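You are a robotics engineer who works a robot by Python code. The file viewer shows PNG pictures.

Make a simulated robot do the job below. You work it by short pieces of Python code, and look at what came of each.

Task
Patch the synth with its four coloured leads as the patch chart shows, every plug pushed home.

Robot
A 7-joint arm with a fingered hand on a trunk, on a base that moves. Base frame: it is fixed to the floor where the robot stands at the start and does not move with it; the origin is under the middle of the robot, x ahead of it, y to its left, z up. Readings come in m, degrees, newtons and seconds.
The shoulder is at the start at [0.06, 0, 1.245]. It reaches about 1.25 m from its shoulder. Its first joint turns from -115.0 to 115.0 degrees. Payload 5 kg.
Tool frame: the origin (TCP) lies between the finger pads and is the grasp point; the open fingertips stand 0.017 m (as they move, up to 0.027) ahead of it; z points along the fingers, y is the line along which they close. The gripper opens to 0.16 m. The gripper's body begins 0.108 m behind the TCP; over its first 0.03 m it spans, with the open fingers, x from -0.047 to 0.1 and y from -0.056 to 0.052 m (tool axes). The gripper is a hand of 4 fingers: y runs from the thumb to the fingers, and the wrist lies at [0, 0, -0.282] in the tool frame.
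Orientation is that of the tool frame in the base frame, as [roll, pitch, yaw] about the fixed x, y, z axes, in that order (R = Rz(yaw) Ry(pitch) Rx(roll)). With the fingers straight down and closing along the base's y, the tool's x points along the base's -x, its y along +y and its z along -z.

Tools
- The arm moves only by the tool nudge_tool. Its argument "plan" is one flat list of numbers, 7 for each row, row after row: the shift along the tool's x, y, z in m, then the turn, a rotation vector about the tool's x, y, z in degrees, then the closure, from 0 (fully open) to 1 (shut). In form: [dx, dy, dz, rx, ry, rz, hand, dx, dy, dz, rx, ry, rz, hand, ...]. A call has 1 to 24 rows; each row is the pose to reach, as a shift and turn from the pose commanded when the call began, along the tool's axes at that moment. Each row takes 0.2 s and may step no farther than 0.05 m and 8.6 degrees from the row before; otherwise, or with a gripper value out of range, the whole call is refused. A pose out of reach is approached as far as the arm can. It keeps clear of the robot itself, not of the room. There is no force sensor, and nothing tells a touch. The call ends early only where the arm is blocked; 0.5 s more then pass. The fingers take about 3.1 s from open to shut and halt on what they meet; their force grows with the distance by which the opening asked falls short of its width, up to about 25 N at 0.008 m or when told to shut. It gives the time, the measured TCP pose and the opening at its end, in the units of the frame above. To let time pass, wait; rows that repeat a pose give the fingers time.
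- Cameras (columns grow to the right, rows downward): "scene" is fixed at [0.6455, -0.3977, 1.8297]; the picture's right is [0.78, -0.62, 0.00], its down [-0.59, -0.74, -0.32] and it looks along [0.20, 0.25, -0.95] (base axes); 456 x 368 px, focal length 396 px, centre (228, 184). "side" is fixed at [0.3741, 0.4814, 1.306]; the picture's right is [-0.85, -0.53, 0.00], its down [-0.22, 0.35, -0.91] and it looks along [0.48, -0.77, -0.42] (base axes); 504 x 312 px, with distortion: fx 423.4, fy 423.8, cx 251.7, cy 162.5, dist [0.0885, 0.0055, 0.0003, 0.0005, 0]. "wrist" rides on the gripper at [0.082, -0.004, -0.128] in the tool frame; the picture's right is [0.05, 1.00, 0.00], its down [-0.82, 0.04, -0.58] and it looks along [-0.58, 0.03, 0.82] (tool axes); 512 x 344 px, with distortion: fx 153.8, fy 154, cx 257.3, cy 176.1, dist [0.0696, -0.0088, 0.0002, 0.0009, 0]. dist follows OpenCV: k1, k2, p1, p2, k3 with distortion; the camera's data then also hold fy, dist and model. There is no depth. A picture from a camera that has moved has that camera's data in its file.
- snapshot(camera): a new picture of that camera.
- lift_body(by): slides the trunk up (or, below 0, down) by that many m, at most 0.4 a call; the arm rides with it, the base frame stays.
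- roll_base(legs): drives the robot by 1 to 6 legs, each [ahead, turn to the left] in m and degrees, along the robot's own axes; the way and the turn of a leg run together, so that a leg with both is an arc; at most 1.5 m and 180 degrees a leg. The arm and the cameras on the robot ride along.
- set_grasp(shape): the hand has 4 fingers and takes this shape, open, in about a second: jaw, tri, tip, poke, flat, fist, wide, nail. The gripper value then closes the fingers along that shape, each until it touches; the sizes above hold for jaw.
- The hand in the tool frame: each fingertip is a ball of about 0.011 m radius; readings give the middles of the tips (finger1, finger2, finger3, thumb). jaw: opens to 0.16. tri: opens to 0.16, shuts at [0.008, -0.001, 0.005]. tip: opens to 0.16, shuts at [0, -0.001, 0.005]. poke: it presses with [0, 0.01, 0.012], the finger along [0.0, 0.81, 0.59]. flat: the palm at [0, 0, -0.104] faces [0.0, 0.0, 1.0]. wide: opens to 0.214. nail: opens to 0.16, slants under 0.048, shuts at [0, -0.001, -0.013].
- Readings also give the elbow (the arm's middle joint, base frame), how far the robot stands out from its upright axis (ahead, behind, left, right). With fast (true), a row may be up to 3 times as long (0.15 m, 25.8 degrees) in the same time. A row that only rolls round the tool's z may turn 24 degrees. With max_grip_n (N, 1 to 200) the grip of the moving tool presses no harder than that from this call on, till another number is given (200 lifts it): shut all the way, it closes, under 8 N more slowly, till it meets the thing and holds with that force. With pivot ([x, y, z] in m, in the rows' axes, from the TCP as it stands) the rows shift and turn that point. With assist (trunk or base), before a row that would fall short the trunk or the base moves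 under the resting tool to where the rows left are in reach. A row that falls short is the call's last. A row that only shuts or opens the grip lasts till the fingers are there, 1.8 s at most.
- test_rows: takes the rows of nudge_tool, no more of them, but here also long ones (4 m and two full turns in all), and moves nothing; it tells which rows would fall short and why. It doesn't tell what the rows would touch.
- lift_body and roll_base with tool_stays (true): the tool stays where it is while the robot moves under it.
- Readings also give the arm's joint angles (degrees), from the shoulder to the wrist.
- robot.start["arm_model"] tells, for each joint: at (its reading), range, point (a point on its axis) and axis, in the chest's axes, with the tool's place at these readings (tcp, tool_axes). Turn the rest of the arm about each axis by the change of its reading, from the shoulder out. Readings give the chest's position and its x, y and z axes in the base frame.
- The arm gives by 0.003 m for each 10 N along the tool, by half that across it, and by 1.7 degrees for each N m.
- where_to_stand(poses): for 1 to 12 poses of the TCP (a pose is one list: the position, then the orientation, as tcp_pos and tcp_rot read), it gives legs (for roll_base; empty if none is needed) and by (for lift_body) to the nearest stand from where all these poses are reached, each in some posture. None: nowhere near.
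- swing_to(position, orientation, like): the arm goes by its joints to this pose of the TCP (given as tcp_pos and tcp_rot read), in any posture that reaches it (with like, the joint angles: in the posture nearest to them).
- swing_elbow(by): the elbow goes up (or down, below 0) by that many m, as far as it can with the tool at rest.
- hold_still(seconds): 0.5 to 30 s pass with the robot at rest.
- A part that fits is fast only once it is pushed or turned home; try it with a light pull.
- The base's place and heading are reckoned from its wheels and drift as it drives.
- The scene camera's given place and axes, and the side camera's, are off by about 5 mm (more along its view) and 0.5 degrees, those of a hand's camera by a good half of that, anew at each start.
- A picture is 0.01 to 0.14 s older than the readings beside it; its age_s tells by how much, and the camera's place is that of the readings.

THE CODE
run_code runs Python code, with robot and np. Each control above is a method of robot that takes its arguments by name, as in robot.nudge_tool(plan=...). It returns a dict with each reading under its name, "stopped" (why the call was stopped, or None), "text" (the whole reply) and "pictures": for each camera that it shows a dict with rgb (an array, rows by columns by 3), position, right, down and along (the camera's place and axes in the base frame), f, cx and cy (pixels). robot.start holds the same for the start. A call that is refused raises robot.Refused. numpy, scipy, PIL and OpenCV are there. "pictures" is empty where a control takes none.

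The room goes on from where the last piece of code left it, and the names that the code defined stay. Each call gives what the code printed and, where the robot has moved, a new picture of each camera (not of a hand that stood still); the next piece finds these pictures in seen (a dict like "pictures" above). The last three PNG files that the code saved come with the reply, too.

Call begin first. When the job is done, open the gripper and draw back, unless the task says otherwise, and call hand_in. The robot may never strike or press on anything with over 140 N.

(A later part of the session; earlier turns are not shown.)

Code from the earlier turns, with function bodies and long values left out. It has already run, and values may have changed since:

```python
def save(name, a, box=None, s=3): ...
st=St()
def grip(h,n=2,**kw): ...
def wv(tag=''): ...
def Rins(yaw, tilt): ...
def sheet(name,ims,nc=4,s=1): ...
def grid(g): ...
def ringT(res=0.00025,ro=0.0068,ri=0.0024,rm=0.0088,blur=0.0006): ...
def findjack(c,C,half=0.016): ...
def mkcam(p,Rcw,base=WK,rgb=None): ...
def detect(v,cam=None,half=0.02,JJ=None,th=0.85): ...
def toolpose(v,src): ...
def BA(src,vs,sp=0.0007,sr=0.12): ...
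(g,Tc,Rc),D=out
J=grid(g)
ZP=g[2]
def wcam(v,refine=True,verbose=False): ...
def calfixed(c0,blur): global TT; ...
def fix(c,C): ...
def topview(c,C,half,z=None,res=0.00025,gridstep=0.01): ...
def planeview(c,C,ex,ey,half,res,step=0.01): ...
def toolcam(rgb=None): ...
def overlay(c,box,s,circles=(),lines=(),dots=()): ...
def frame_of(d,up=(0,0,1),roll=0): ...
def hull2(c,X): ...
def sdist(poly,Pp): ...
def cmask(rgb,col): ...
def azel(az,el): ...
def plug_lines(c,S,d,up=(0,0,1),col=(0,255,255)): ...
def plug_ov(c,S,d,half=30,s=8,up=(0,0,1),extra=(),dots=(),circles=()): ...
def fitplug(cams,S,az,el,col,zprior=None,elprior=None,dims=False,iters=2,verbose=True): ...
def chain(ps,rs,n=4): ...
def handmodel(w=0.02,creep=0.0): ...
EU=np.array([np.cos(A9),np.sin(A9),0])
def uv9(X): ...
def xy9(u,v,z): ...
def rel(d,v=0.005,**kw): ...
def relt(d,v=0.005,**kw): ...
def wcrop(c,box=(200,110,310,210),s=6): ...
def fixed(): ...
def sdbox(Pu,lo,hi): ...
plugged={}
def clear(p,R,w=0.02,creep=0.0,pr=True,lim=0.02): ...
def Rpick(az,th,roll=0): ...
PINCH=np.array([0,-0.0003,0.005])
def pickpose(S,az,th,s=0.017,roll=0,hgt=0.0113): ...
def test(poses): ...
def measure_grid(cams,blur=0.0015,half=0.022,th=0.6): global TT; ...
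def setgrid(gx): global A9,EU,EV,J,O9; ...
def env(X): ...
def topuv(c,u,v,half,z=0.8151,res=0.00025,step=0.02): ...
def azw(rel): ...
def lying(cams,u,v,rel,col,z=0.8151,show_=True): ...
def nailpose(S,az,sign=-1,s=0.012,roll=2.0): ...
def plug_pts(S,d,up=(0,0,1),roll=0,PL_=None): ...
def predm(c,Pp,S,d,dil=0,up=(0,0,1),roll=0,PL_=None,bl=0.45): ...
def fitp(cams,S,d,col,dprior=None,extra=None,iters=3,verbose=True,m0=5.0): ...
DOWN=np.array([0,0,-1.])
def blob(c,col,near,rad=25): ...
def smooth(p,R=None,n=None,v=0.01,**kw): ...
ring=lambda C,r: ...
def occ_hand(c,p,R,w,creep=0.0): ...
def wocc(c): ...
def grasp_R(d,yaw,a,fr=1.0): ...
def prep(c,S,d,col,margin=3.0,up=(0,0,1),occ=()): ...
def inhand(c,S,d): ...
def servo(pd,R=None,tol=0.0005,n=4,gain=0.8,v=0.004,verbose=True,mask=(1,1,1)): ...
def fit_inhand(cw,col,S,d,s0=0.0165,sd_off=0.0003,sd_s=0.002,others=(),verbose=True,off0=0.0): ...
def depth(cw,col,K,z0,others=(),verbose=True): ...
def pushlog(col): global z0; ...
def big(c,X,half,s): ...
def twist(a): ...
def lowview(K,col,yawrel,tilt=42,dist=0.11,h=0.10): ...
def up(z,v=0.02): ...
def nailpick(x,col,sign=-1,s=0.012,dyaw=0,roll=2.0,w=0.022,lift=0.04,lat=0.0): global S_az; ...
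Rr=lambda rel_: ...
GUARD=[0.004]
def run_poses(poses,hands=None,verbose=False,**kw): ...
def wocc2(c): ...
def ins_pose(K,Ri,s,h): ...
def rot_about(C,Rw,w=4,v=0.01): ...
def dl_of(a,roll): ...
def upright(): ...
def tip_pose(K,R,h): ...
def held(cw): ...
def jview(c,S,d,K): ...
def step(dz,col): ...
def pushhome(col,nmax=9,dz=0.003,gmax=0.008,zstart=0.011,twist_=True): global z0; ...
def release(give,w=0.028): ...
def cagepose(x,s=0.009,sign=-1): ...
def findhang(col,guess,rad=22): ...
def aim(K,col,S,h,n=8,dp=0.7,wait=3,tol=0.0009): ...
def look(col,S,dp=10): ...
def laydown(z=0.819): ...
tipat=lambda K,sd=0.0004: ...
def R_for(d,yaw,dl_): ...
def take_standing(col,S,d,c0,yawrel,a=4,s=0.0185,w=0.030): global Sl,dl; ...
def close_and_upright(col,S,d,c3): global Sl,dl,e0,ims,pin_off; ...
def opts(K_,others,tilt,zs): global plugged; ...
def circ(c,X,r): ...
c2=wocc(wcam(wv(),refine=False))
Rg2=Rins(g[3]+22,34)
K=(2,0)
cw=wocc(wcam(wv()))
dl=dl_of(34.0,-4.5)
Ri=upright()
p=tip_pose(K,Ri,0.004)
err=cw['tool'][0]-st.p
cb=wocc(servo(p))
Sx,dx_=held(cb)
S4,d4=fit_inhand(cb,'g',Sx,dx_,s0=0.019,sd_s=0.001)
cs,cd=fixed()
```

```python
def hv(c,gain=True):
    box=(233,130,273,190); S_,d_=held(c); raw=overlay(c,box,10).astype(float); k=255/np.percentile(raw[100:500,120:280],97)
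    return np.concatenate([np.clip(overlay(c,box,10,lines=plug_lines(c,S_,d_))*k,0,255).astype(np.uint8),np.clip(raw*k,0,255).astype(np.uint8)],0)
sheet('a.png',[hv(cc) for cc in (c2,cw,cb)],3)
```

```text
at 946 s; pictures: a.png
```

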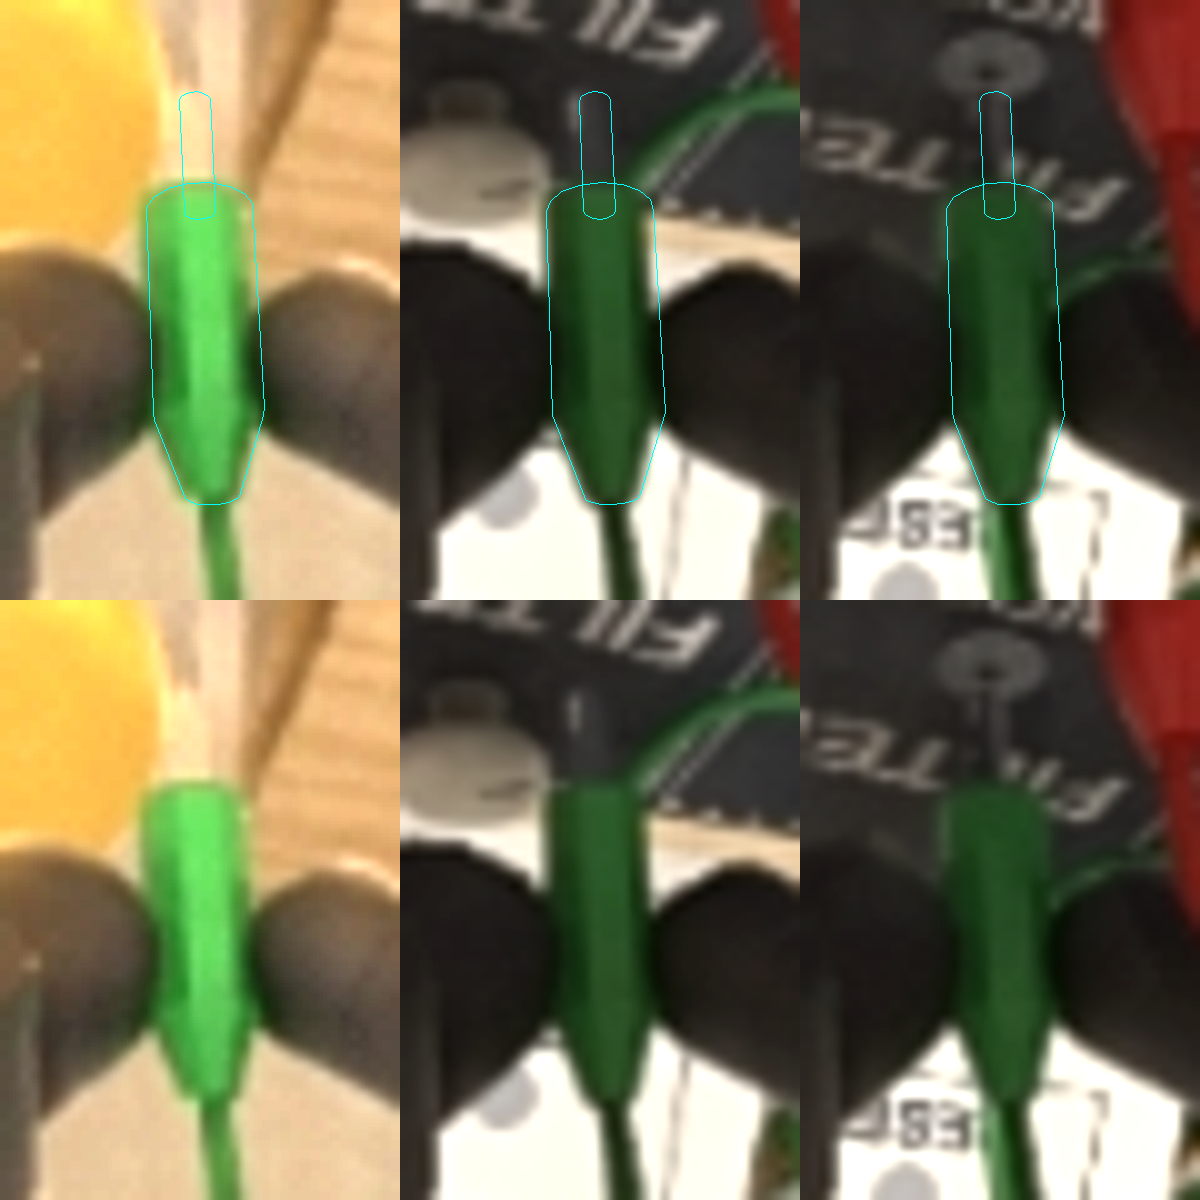

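```python
dl=dl_of(34.0,-5.3); Sl=PINCH+np.array([0.0,0.0002,0])+0.019*dl
ims=[]
rel(0.0003*st.R[:,1],0.002)
c1=step(0.004,'g'); c2_=step(0.003,'g')
sheet('a.png',[hv(cc) for cc in (cb,c1,c2_)],3)
```

```text
give [-0.   0.7  1. ] rigid tip [0.3 0.7 1.1] 0.0063
pinch 20.1 mm from shoulder, axis offset [0.  0.2 0. ] a 25.4 roll -4.1
   tip-jack (u,v,z) mm [4.78 3.19 0.36] lean u,v deg [7.8 3.4]
give [0.1 0.6 2. ] rigid tip [ 0.5  0.4 -0.9] 0.0063
pinch 19.3 mm from shoulder, axis offset [-0.   0.1  0. ] a 31.4 roll -4.0
   tip-jack (u,v,z) mm [ 1.63  1.61 -1.23] lean u,v deg [2.3 1.3]
at 949 s; pictures: scene, wrist, side, a.png
```

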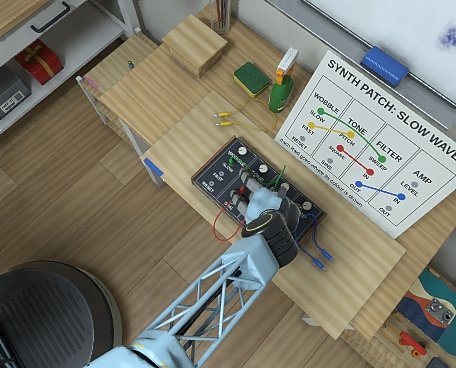

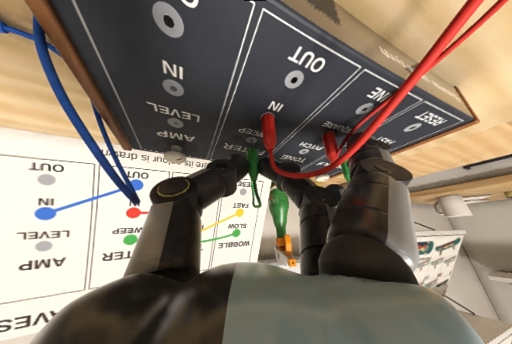

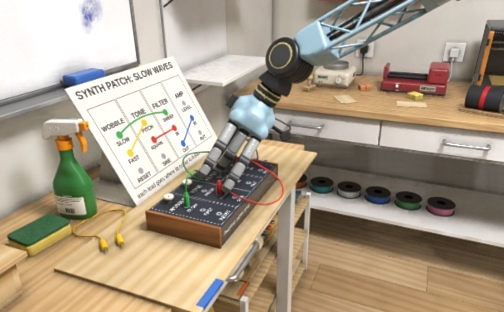

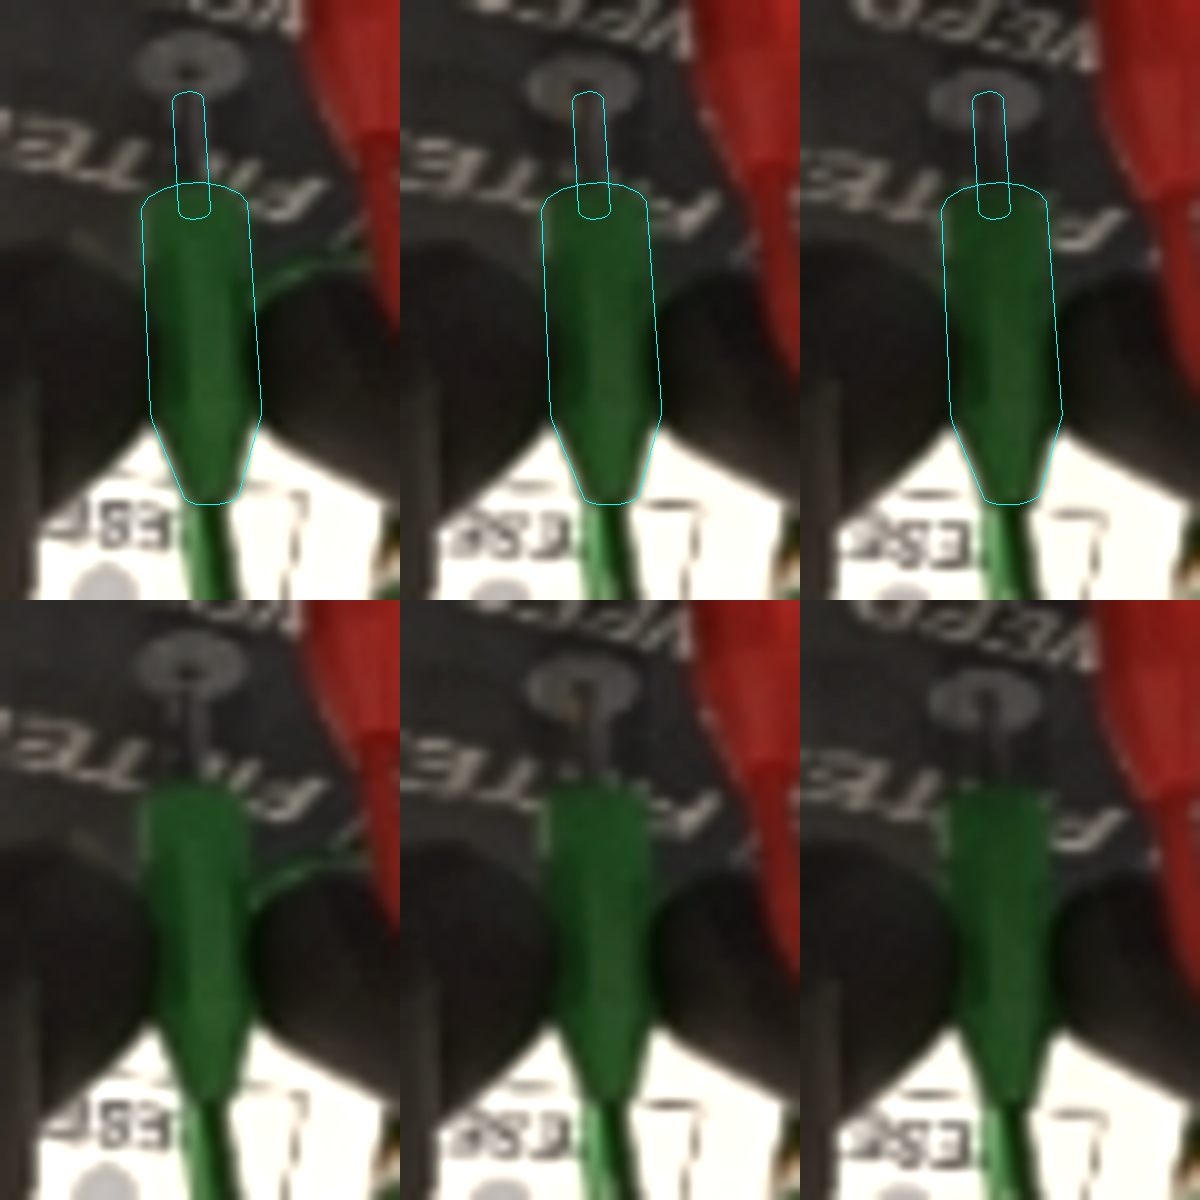

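```python
print(st.r['fingertips'])
c3=step(0.003,'g'); print(st.r['fingertips']); clear(*c3['tool'],0.009,1)
sheet('a.png',[hv(cc) for cc in (c1,c2_,c3)],3)
cs,cd=fixed(); save('b.png',big(cd,J[K]+[0,0.03,0.02],45,10),None,1)
```

```text
[[0.0301, 0.0973, 0.0038], [-0.0003, 0.0137, 0.007], [-0.0296, 0.0949, 0.0052], [-0.0003, -0.0157, 0.0047]]
give [0.6 0.3 3.9] rigid tip [ 1.   0.1 -2. ] 0.0063
pinch 19.1 mm from shoulder, axis offset [0.  0.5 0. ] a 25.5 roll -4.1
   tip-jack (u,v,z) mm [ 5.15  2.81 -1.76] lean u,v deg [7.9 3.5]
[[0.0301, 0.0973, 0.0038], [-0.0003, 0.0137, 0.007], [-0.0296, 0.0949, 0.0052], [-0.0003, -0.0157, 0.0047]]
{'thumbtip': (18.2, 'synth'), 'fingtip': (18.6, 'plugs'), 'fing': (14.6, 'plugs'), 'idle1': (4.8, 'plugs')}
at 953 s; pictures: scene, wrist, side, a.png, b.png
```

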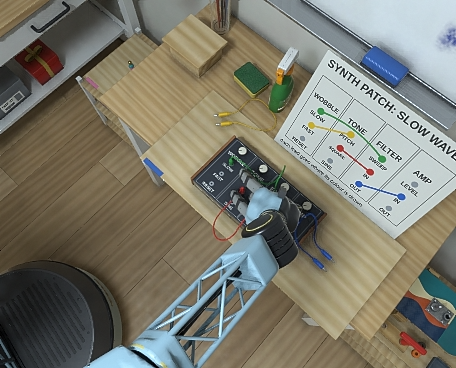

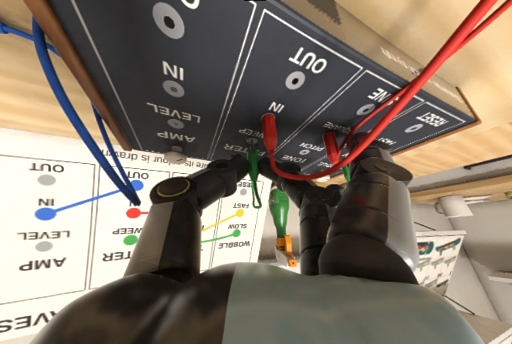

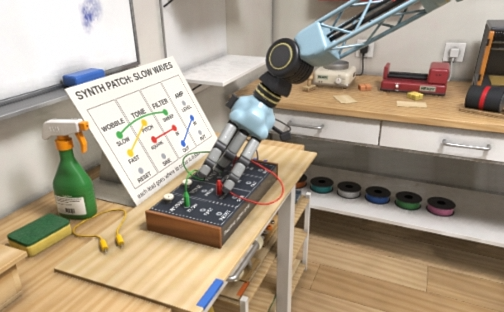

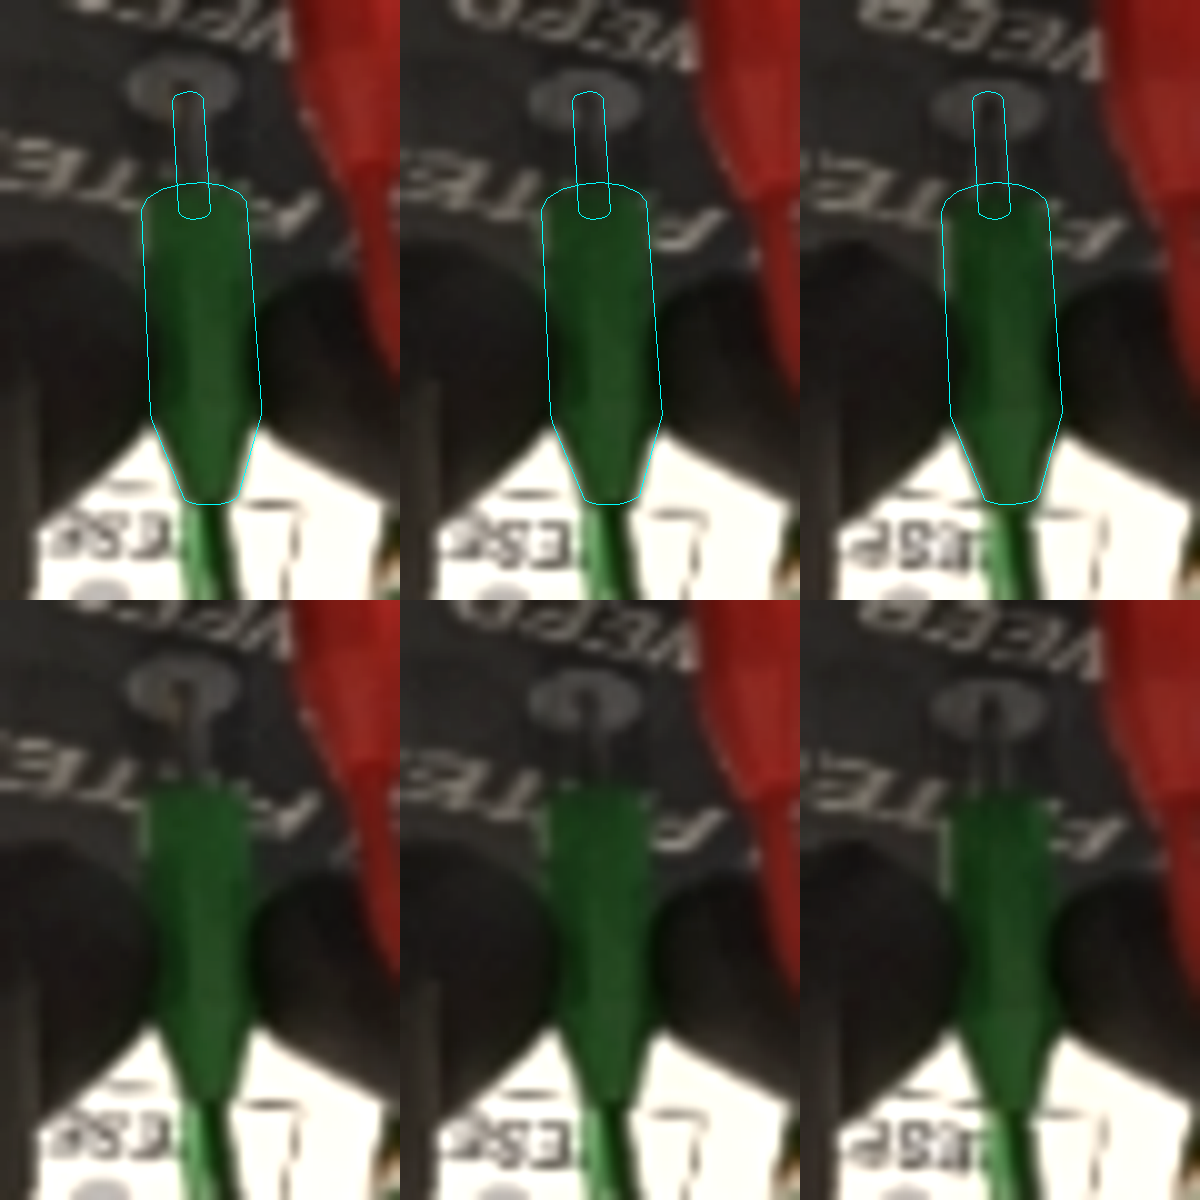

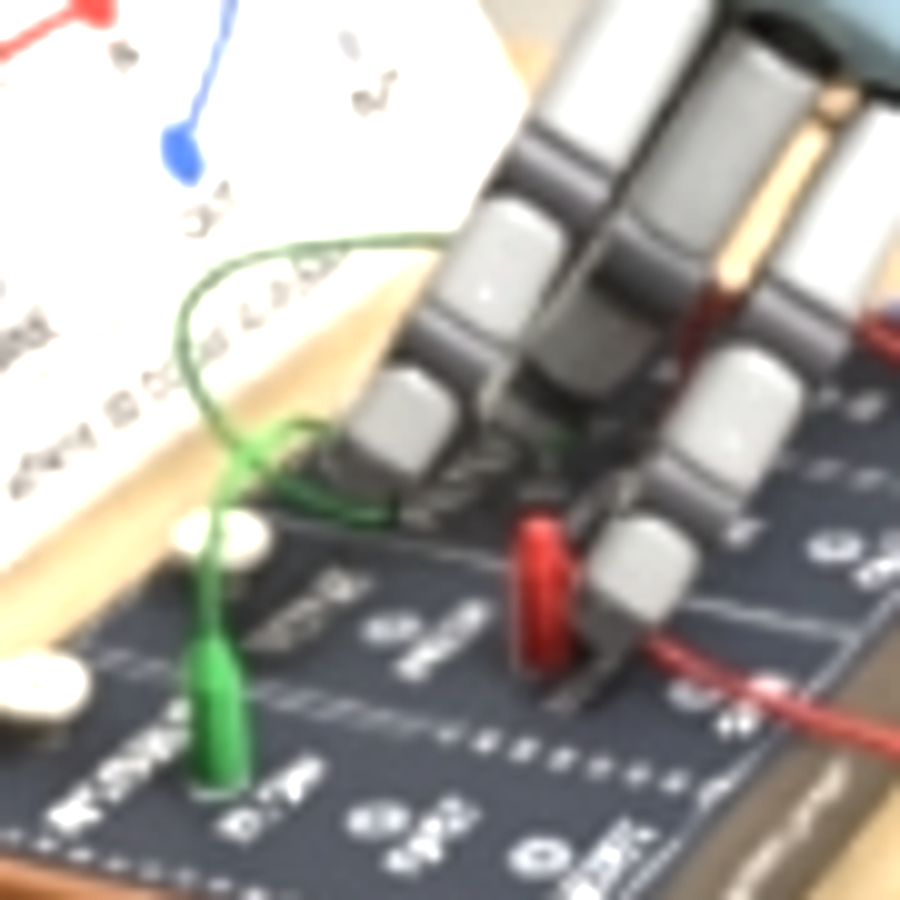

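```python
rel([0,0,0.003],0.002); grip(1.0,2,max_grip_n=22); print(st.r['gripper_width'],st.r['fingertips'])
pin_off=-(st.R@[0.0,0.0002,0])*[1,1,0]; ims=[]
cw,give=pushhome('g',nmax=4,dz=0.0025,gmax=0.006,zstart=0.0125)
p_,R_=cw['tool']; print('idle1 over panel',((p_+R_@np.array(st.r['fingertips'][0]))[2]-0.0103-ZP)*1000)
sheet('a.png',ims,4); save('b.png',hv(cw),None,1)
```

```text
0.0072 [[0.0294, 0.0962, 0.0039], [0.0, 0.0144, 0.0061], [-0.0304, 0.0966, 0.0037], [0.0, -0.0152, 0.0028]]
give 0.7 pinch uvz [ 0.6  0.5 30.8] shoulder 12.9 w 0.0072 n 7
give 3.0 pinch uvz [ 0.7  0.5 30.6] shoulder 12.8 w 0.0072 n 6
give 5.3 pinch uvz [-0.1  0.3 30.3] shoulder 12.4 w 0.0076 n 7
give 2.4 pinch uvz [-0.2  0.1 25. ] shoulder 7.0 w 0.0076 n 6
idle1 over panel 6.537487692292343
at 959 s; pictures: scene, wrist, side, a.png, b.png
```

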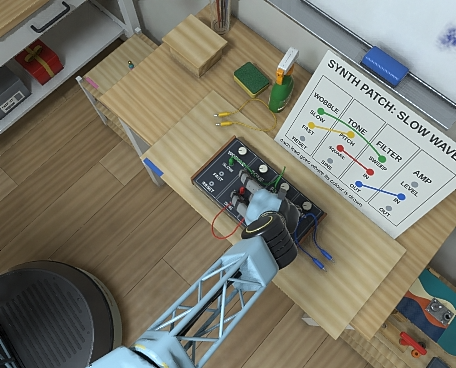

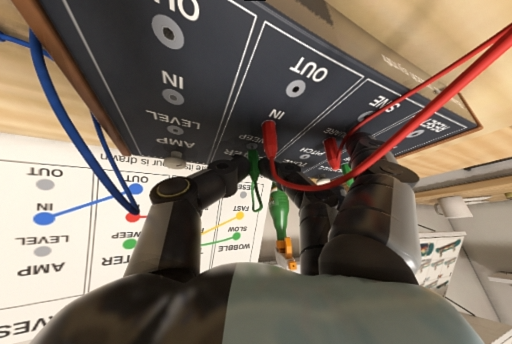

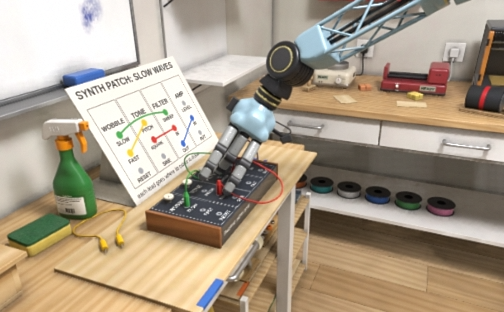

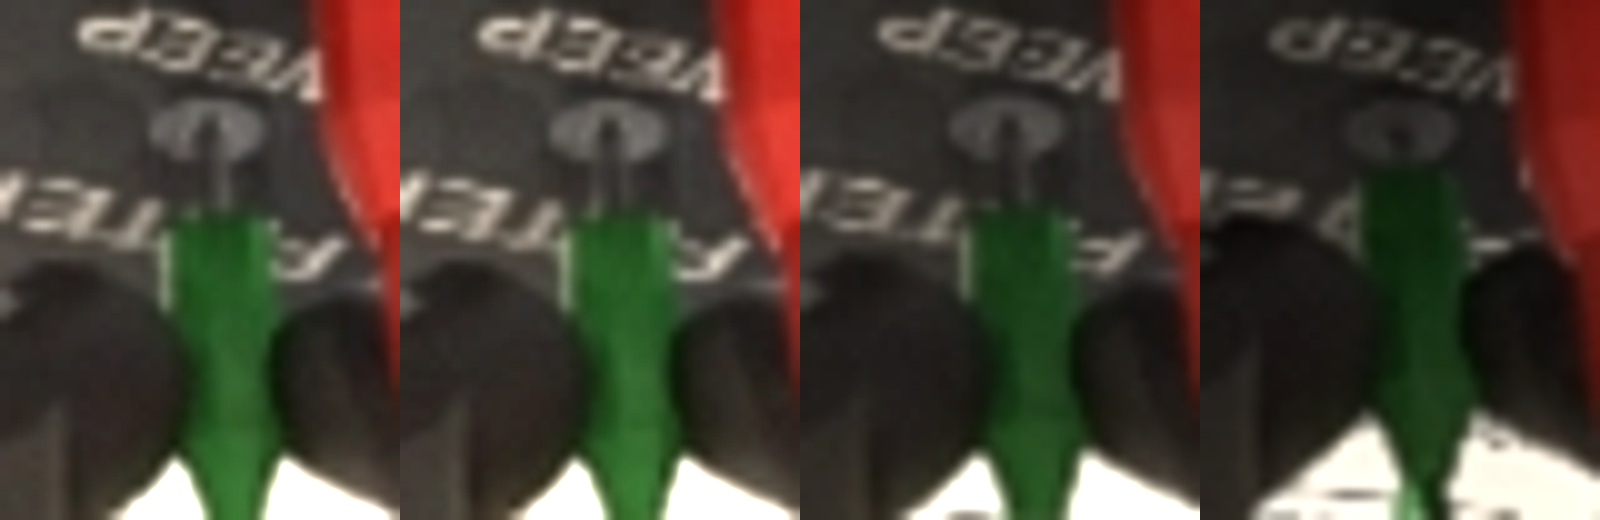

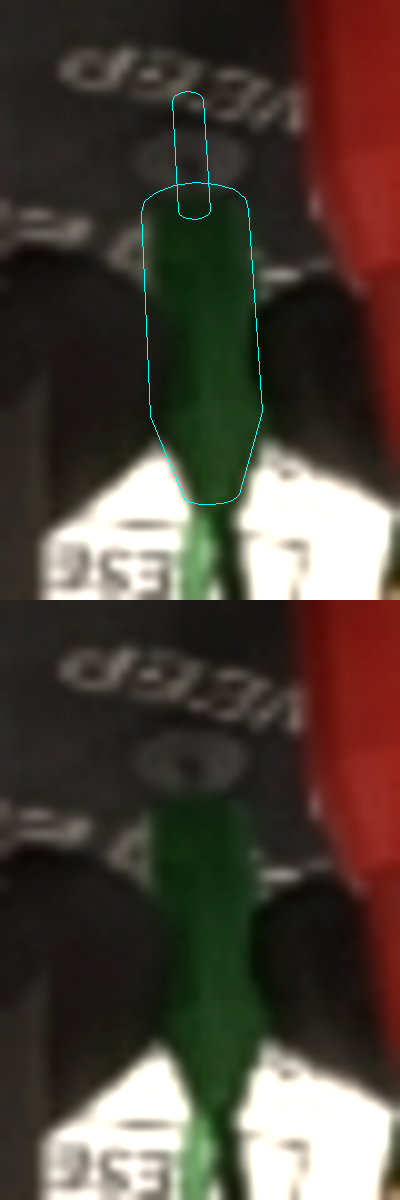

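```python
ims=[]
rel([0,0,-0.0025],0.004)
cw,give=pushhome('g',nmax=4,dz=0.0025,gmax=0.0062,zstart=0.005)
p_,R_=cw['tool']; print('idle1 over panel',((p_+R_@np.array(st.r['fingertips'][0]))[2]-0.0103-ZP)*1000,st.r['fingertips'])
sheet('a.png',ims,4); save('b.png',hv(cw),None,1)
```

```text
give 2.9 pinch uvz [-0.1 -0.  22.9] shoulder 5.1 w 0.0076 n 5
give 4.4 pinch uvz [-0.  -0.1 21.9] shoulder 4.1 w 0.0076 n 5
give 4.2 pinch uvz [ 0.5  0.1 19.3] shoulder 1.6 w 0.0076 n 5
give 5.1 pinch uvz [ 0.5 -0.  17.7] shoulder -0.0 w 0.0076 n 3
idle1 over panel -0.542110119596706 [[0.0294, 0.0962, 0.0039], [0.0, 0.0144, 0.0061], [-0.0296, 0.0953, 0.0044], [0.0, -0.0152, 0.0028]]
at 964 s; pictures: scene, wrist, side, a.png, b.png
```

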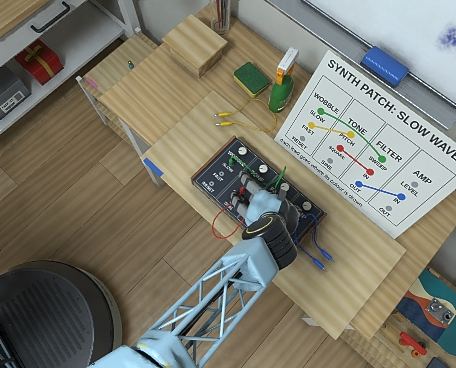

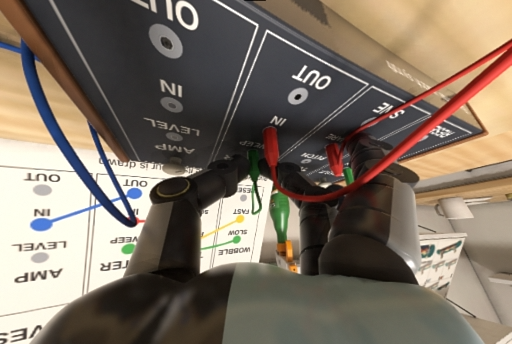

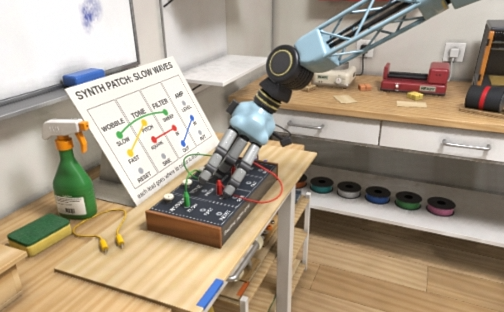

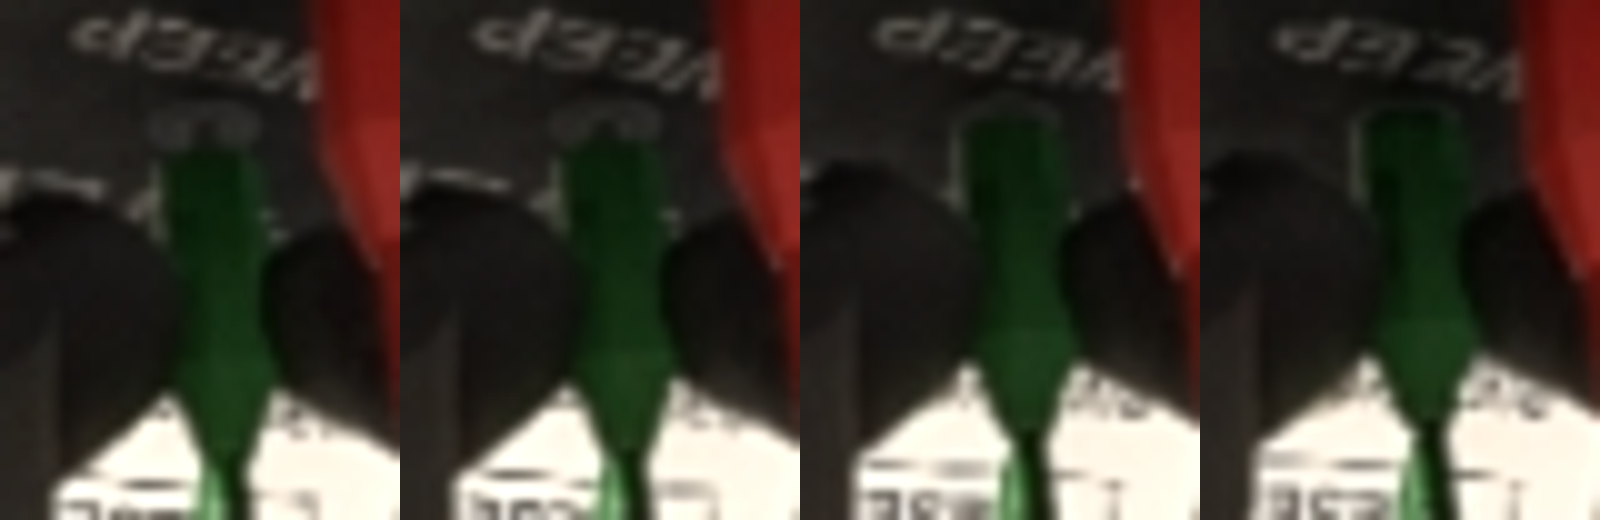

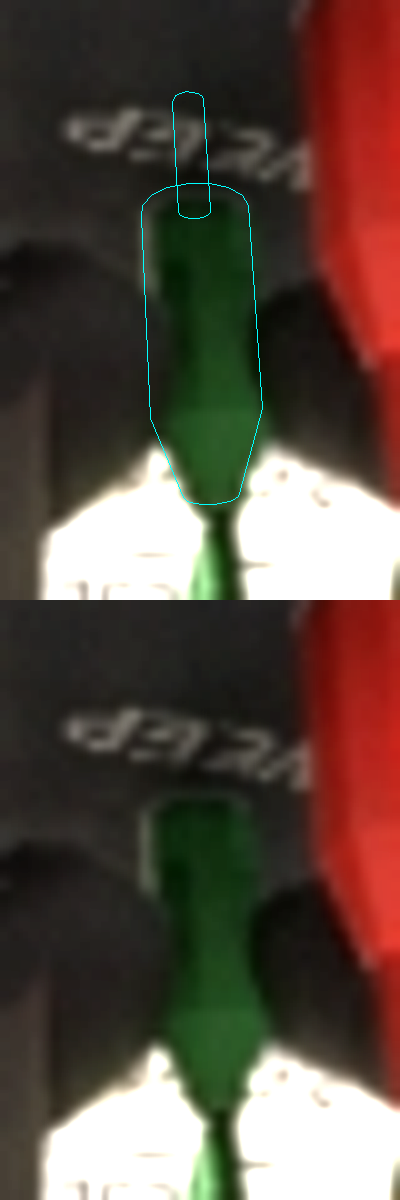

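```python
release(give); plugged[K]='g'; GUARD[0]=0.0
rel([0,0,0.012],0.004); relt([0,0,-0.10],0.01); GUARD[0]=0.004
rel([0,0,0.03],0.01); st.r=robot.hold_still(seconds=0.7)
cw=wocc(wcam(wv())); S,d=depth(cw,'g',K,0.001); print('shoulder',(S[2]-ZP)*1000,cw['n'])
cs,cd=fixed(); save('a.png',cd['rgb'],(120,110,320,270),5); save('b.png',cw['rgb'],(100,0,420,200),4)
```

```text
shoulder 1.8304962005204484 7
at 971 s; pictures: scene, wrist, side, a.png, b.png
```

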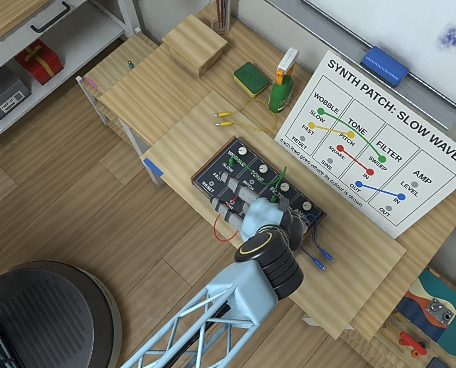

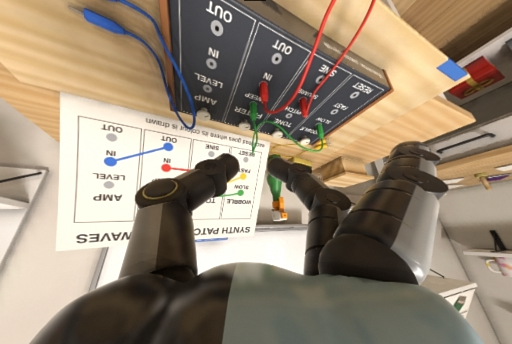

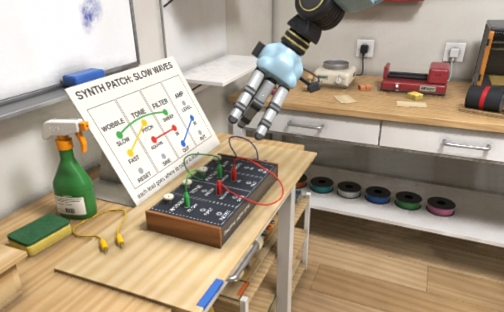

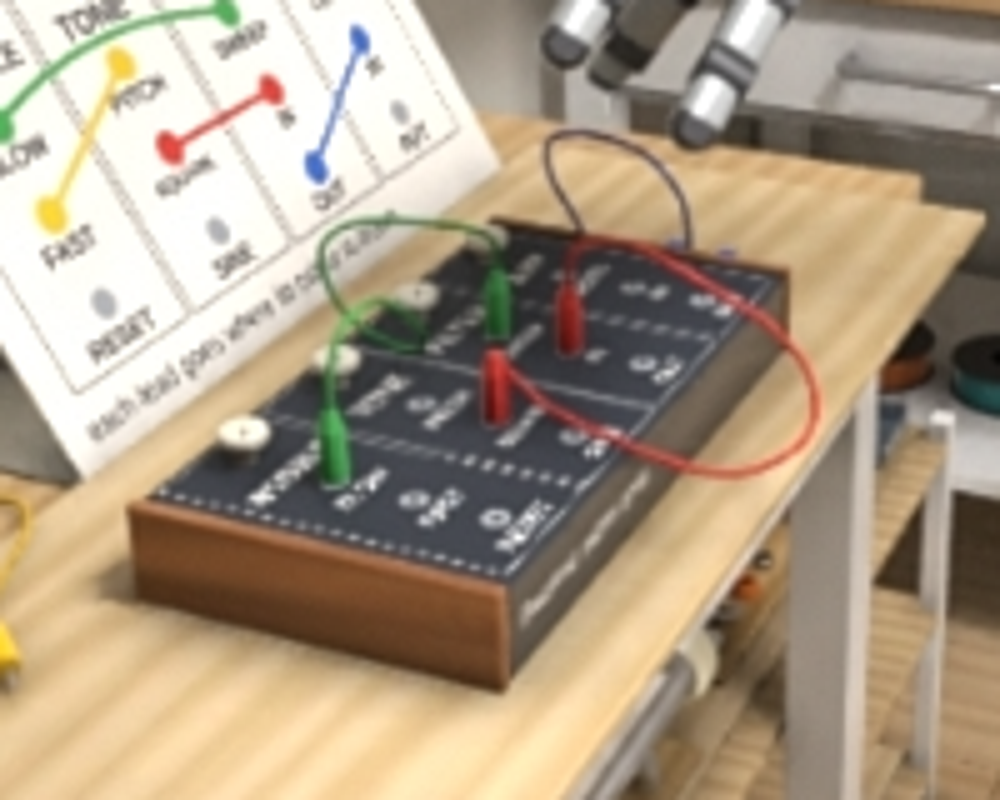

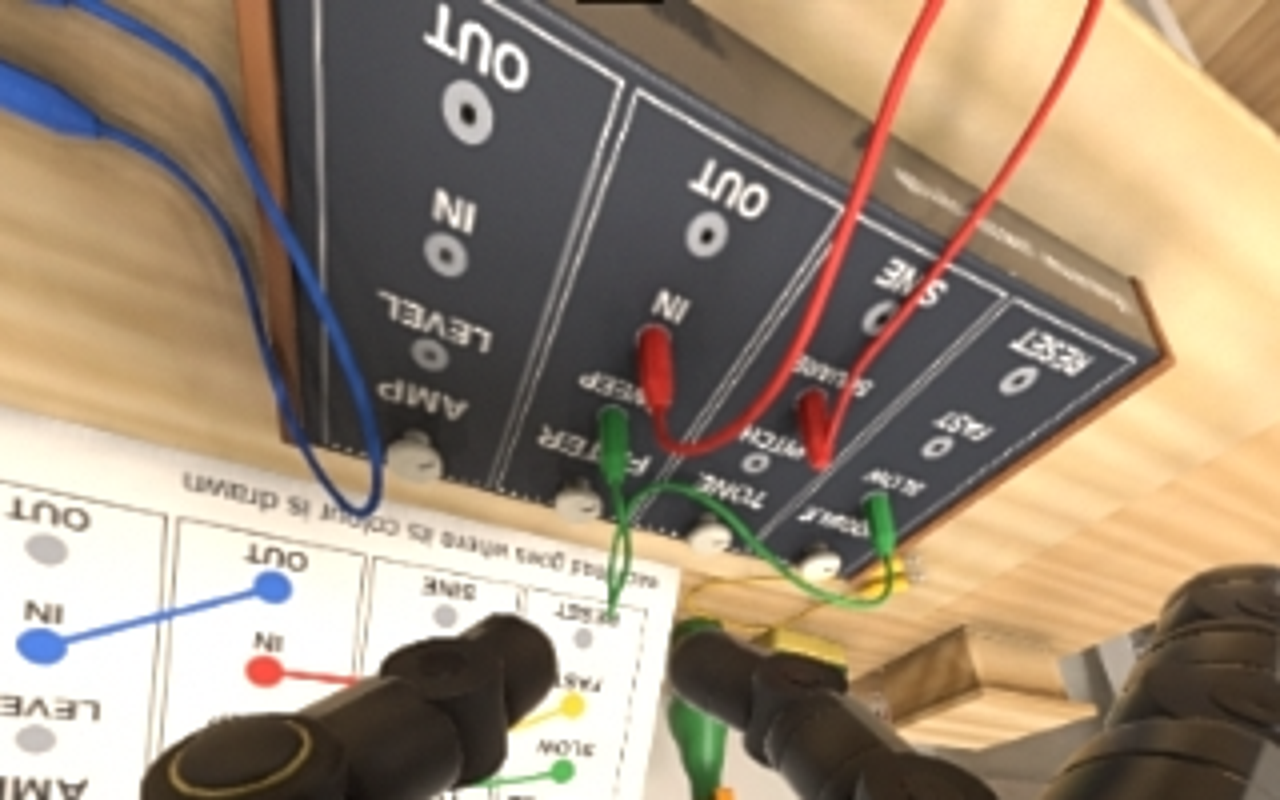

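```python
cw,S,d=lowview((2,0),'g',42,tilt=40,dist=0.11,h=0.11)
for k_ in plugged:
    S_,d_=depth(cw,plugged[k_],k_,0.001); print(k_,'%.1f'%((S_[2]-ZP)*1000))
sheet('a.png',[jview(cw,depth(cw,plugged[k_],k_,0.001)[0],DOWN,k_) for k_ in plugged],4)
```

```text
{}
(2, 0) shoulder over panel mm 1.1
(1, 1) 0.5
(2, 1) 1.1
(0, 0) 0.8
(2, 0) 1.1
at 975 s; pictures: scene, wrist, side, a.png
```

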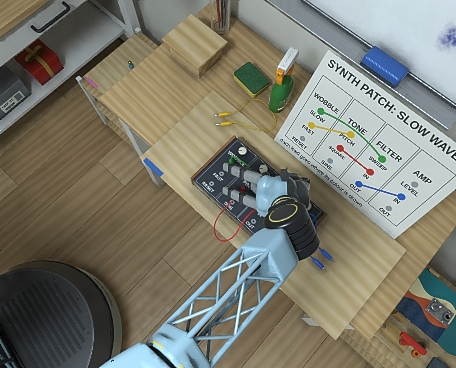

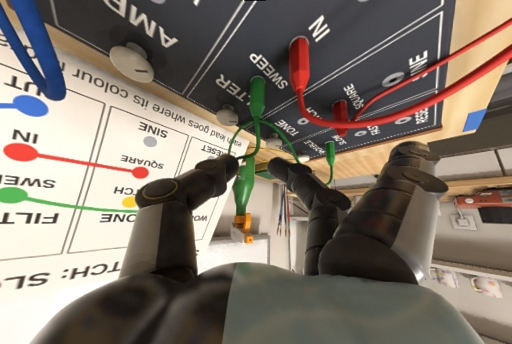

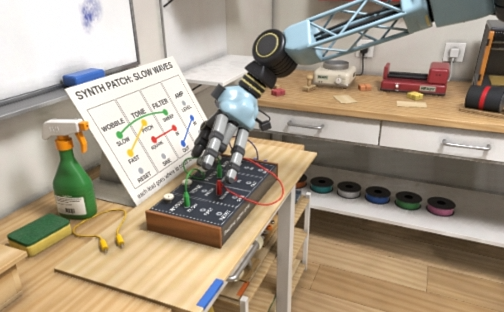

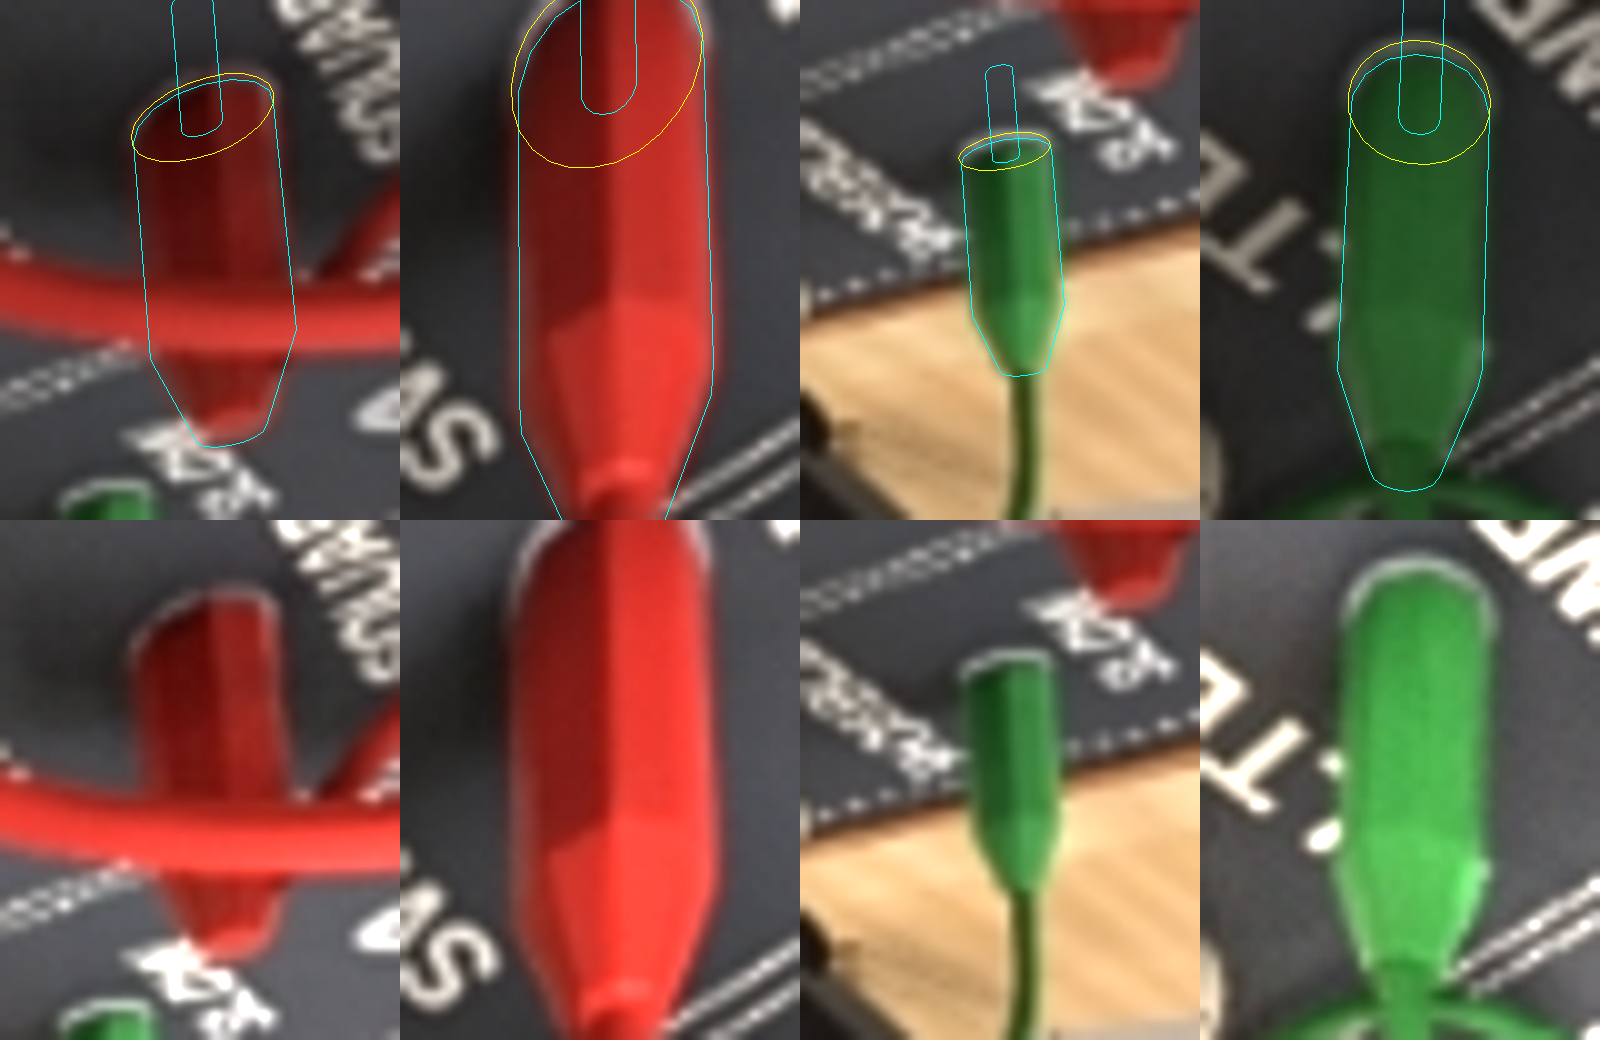

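```python
rel([0,0,0.10],0.012)
smooth(xy9(0.0,0.0,1.03),Rr(10),v=0.015); st.r=robot.hold_still(seconds=0.5)
ctop=wcam(wv())
smooth(xy9(0.10,0.125,0.92),Rr(0),v=0.015); grip(1-0.06/0.16,2); st.r=robot.hold_still(seconds=0.5)
print(st.r['joint angles'])
c=wcam(wv()); cs,cd=fixed()
save('a.png',topuv(c,0.12,0.12,0.12,res=0.00025),None,1)
save('b.png',ctop['rgb'],(60,0,380,220),4)
```

```text
[9.9, 73.7, 34.0, 47.1, -35.9, 67.0, -82.1]
at 985 s; pictures: scene, wrist, side, a.png, b.png
```

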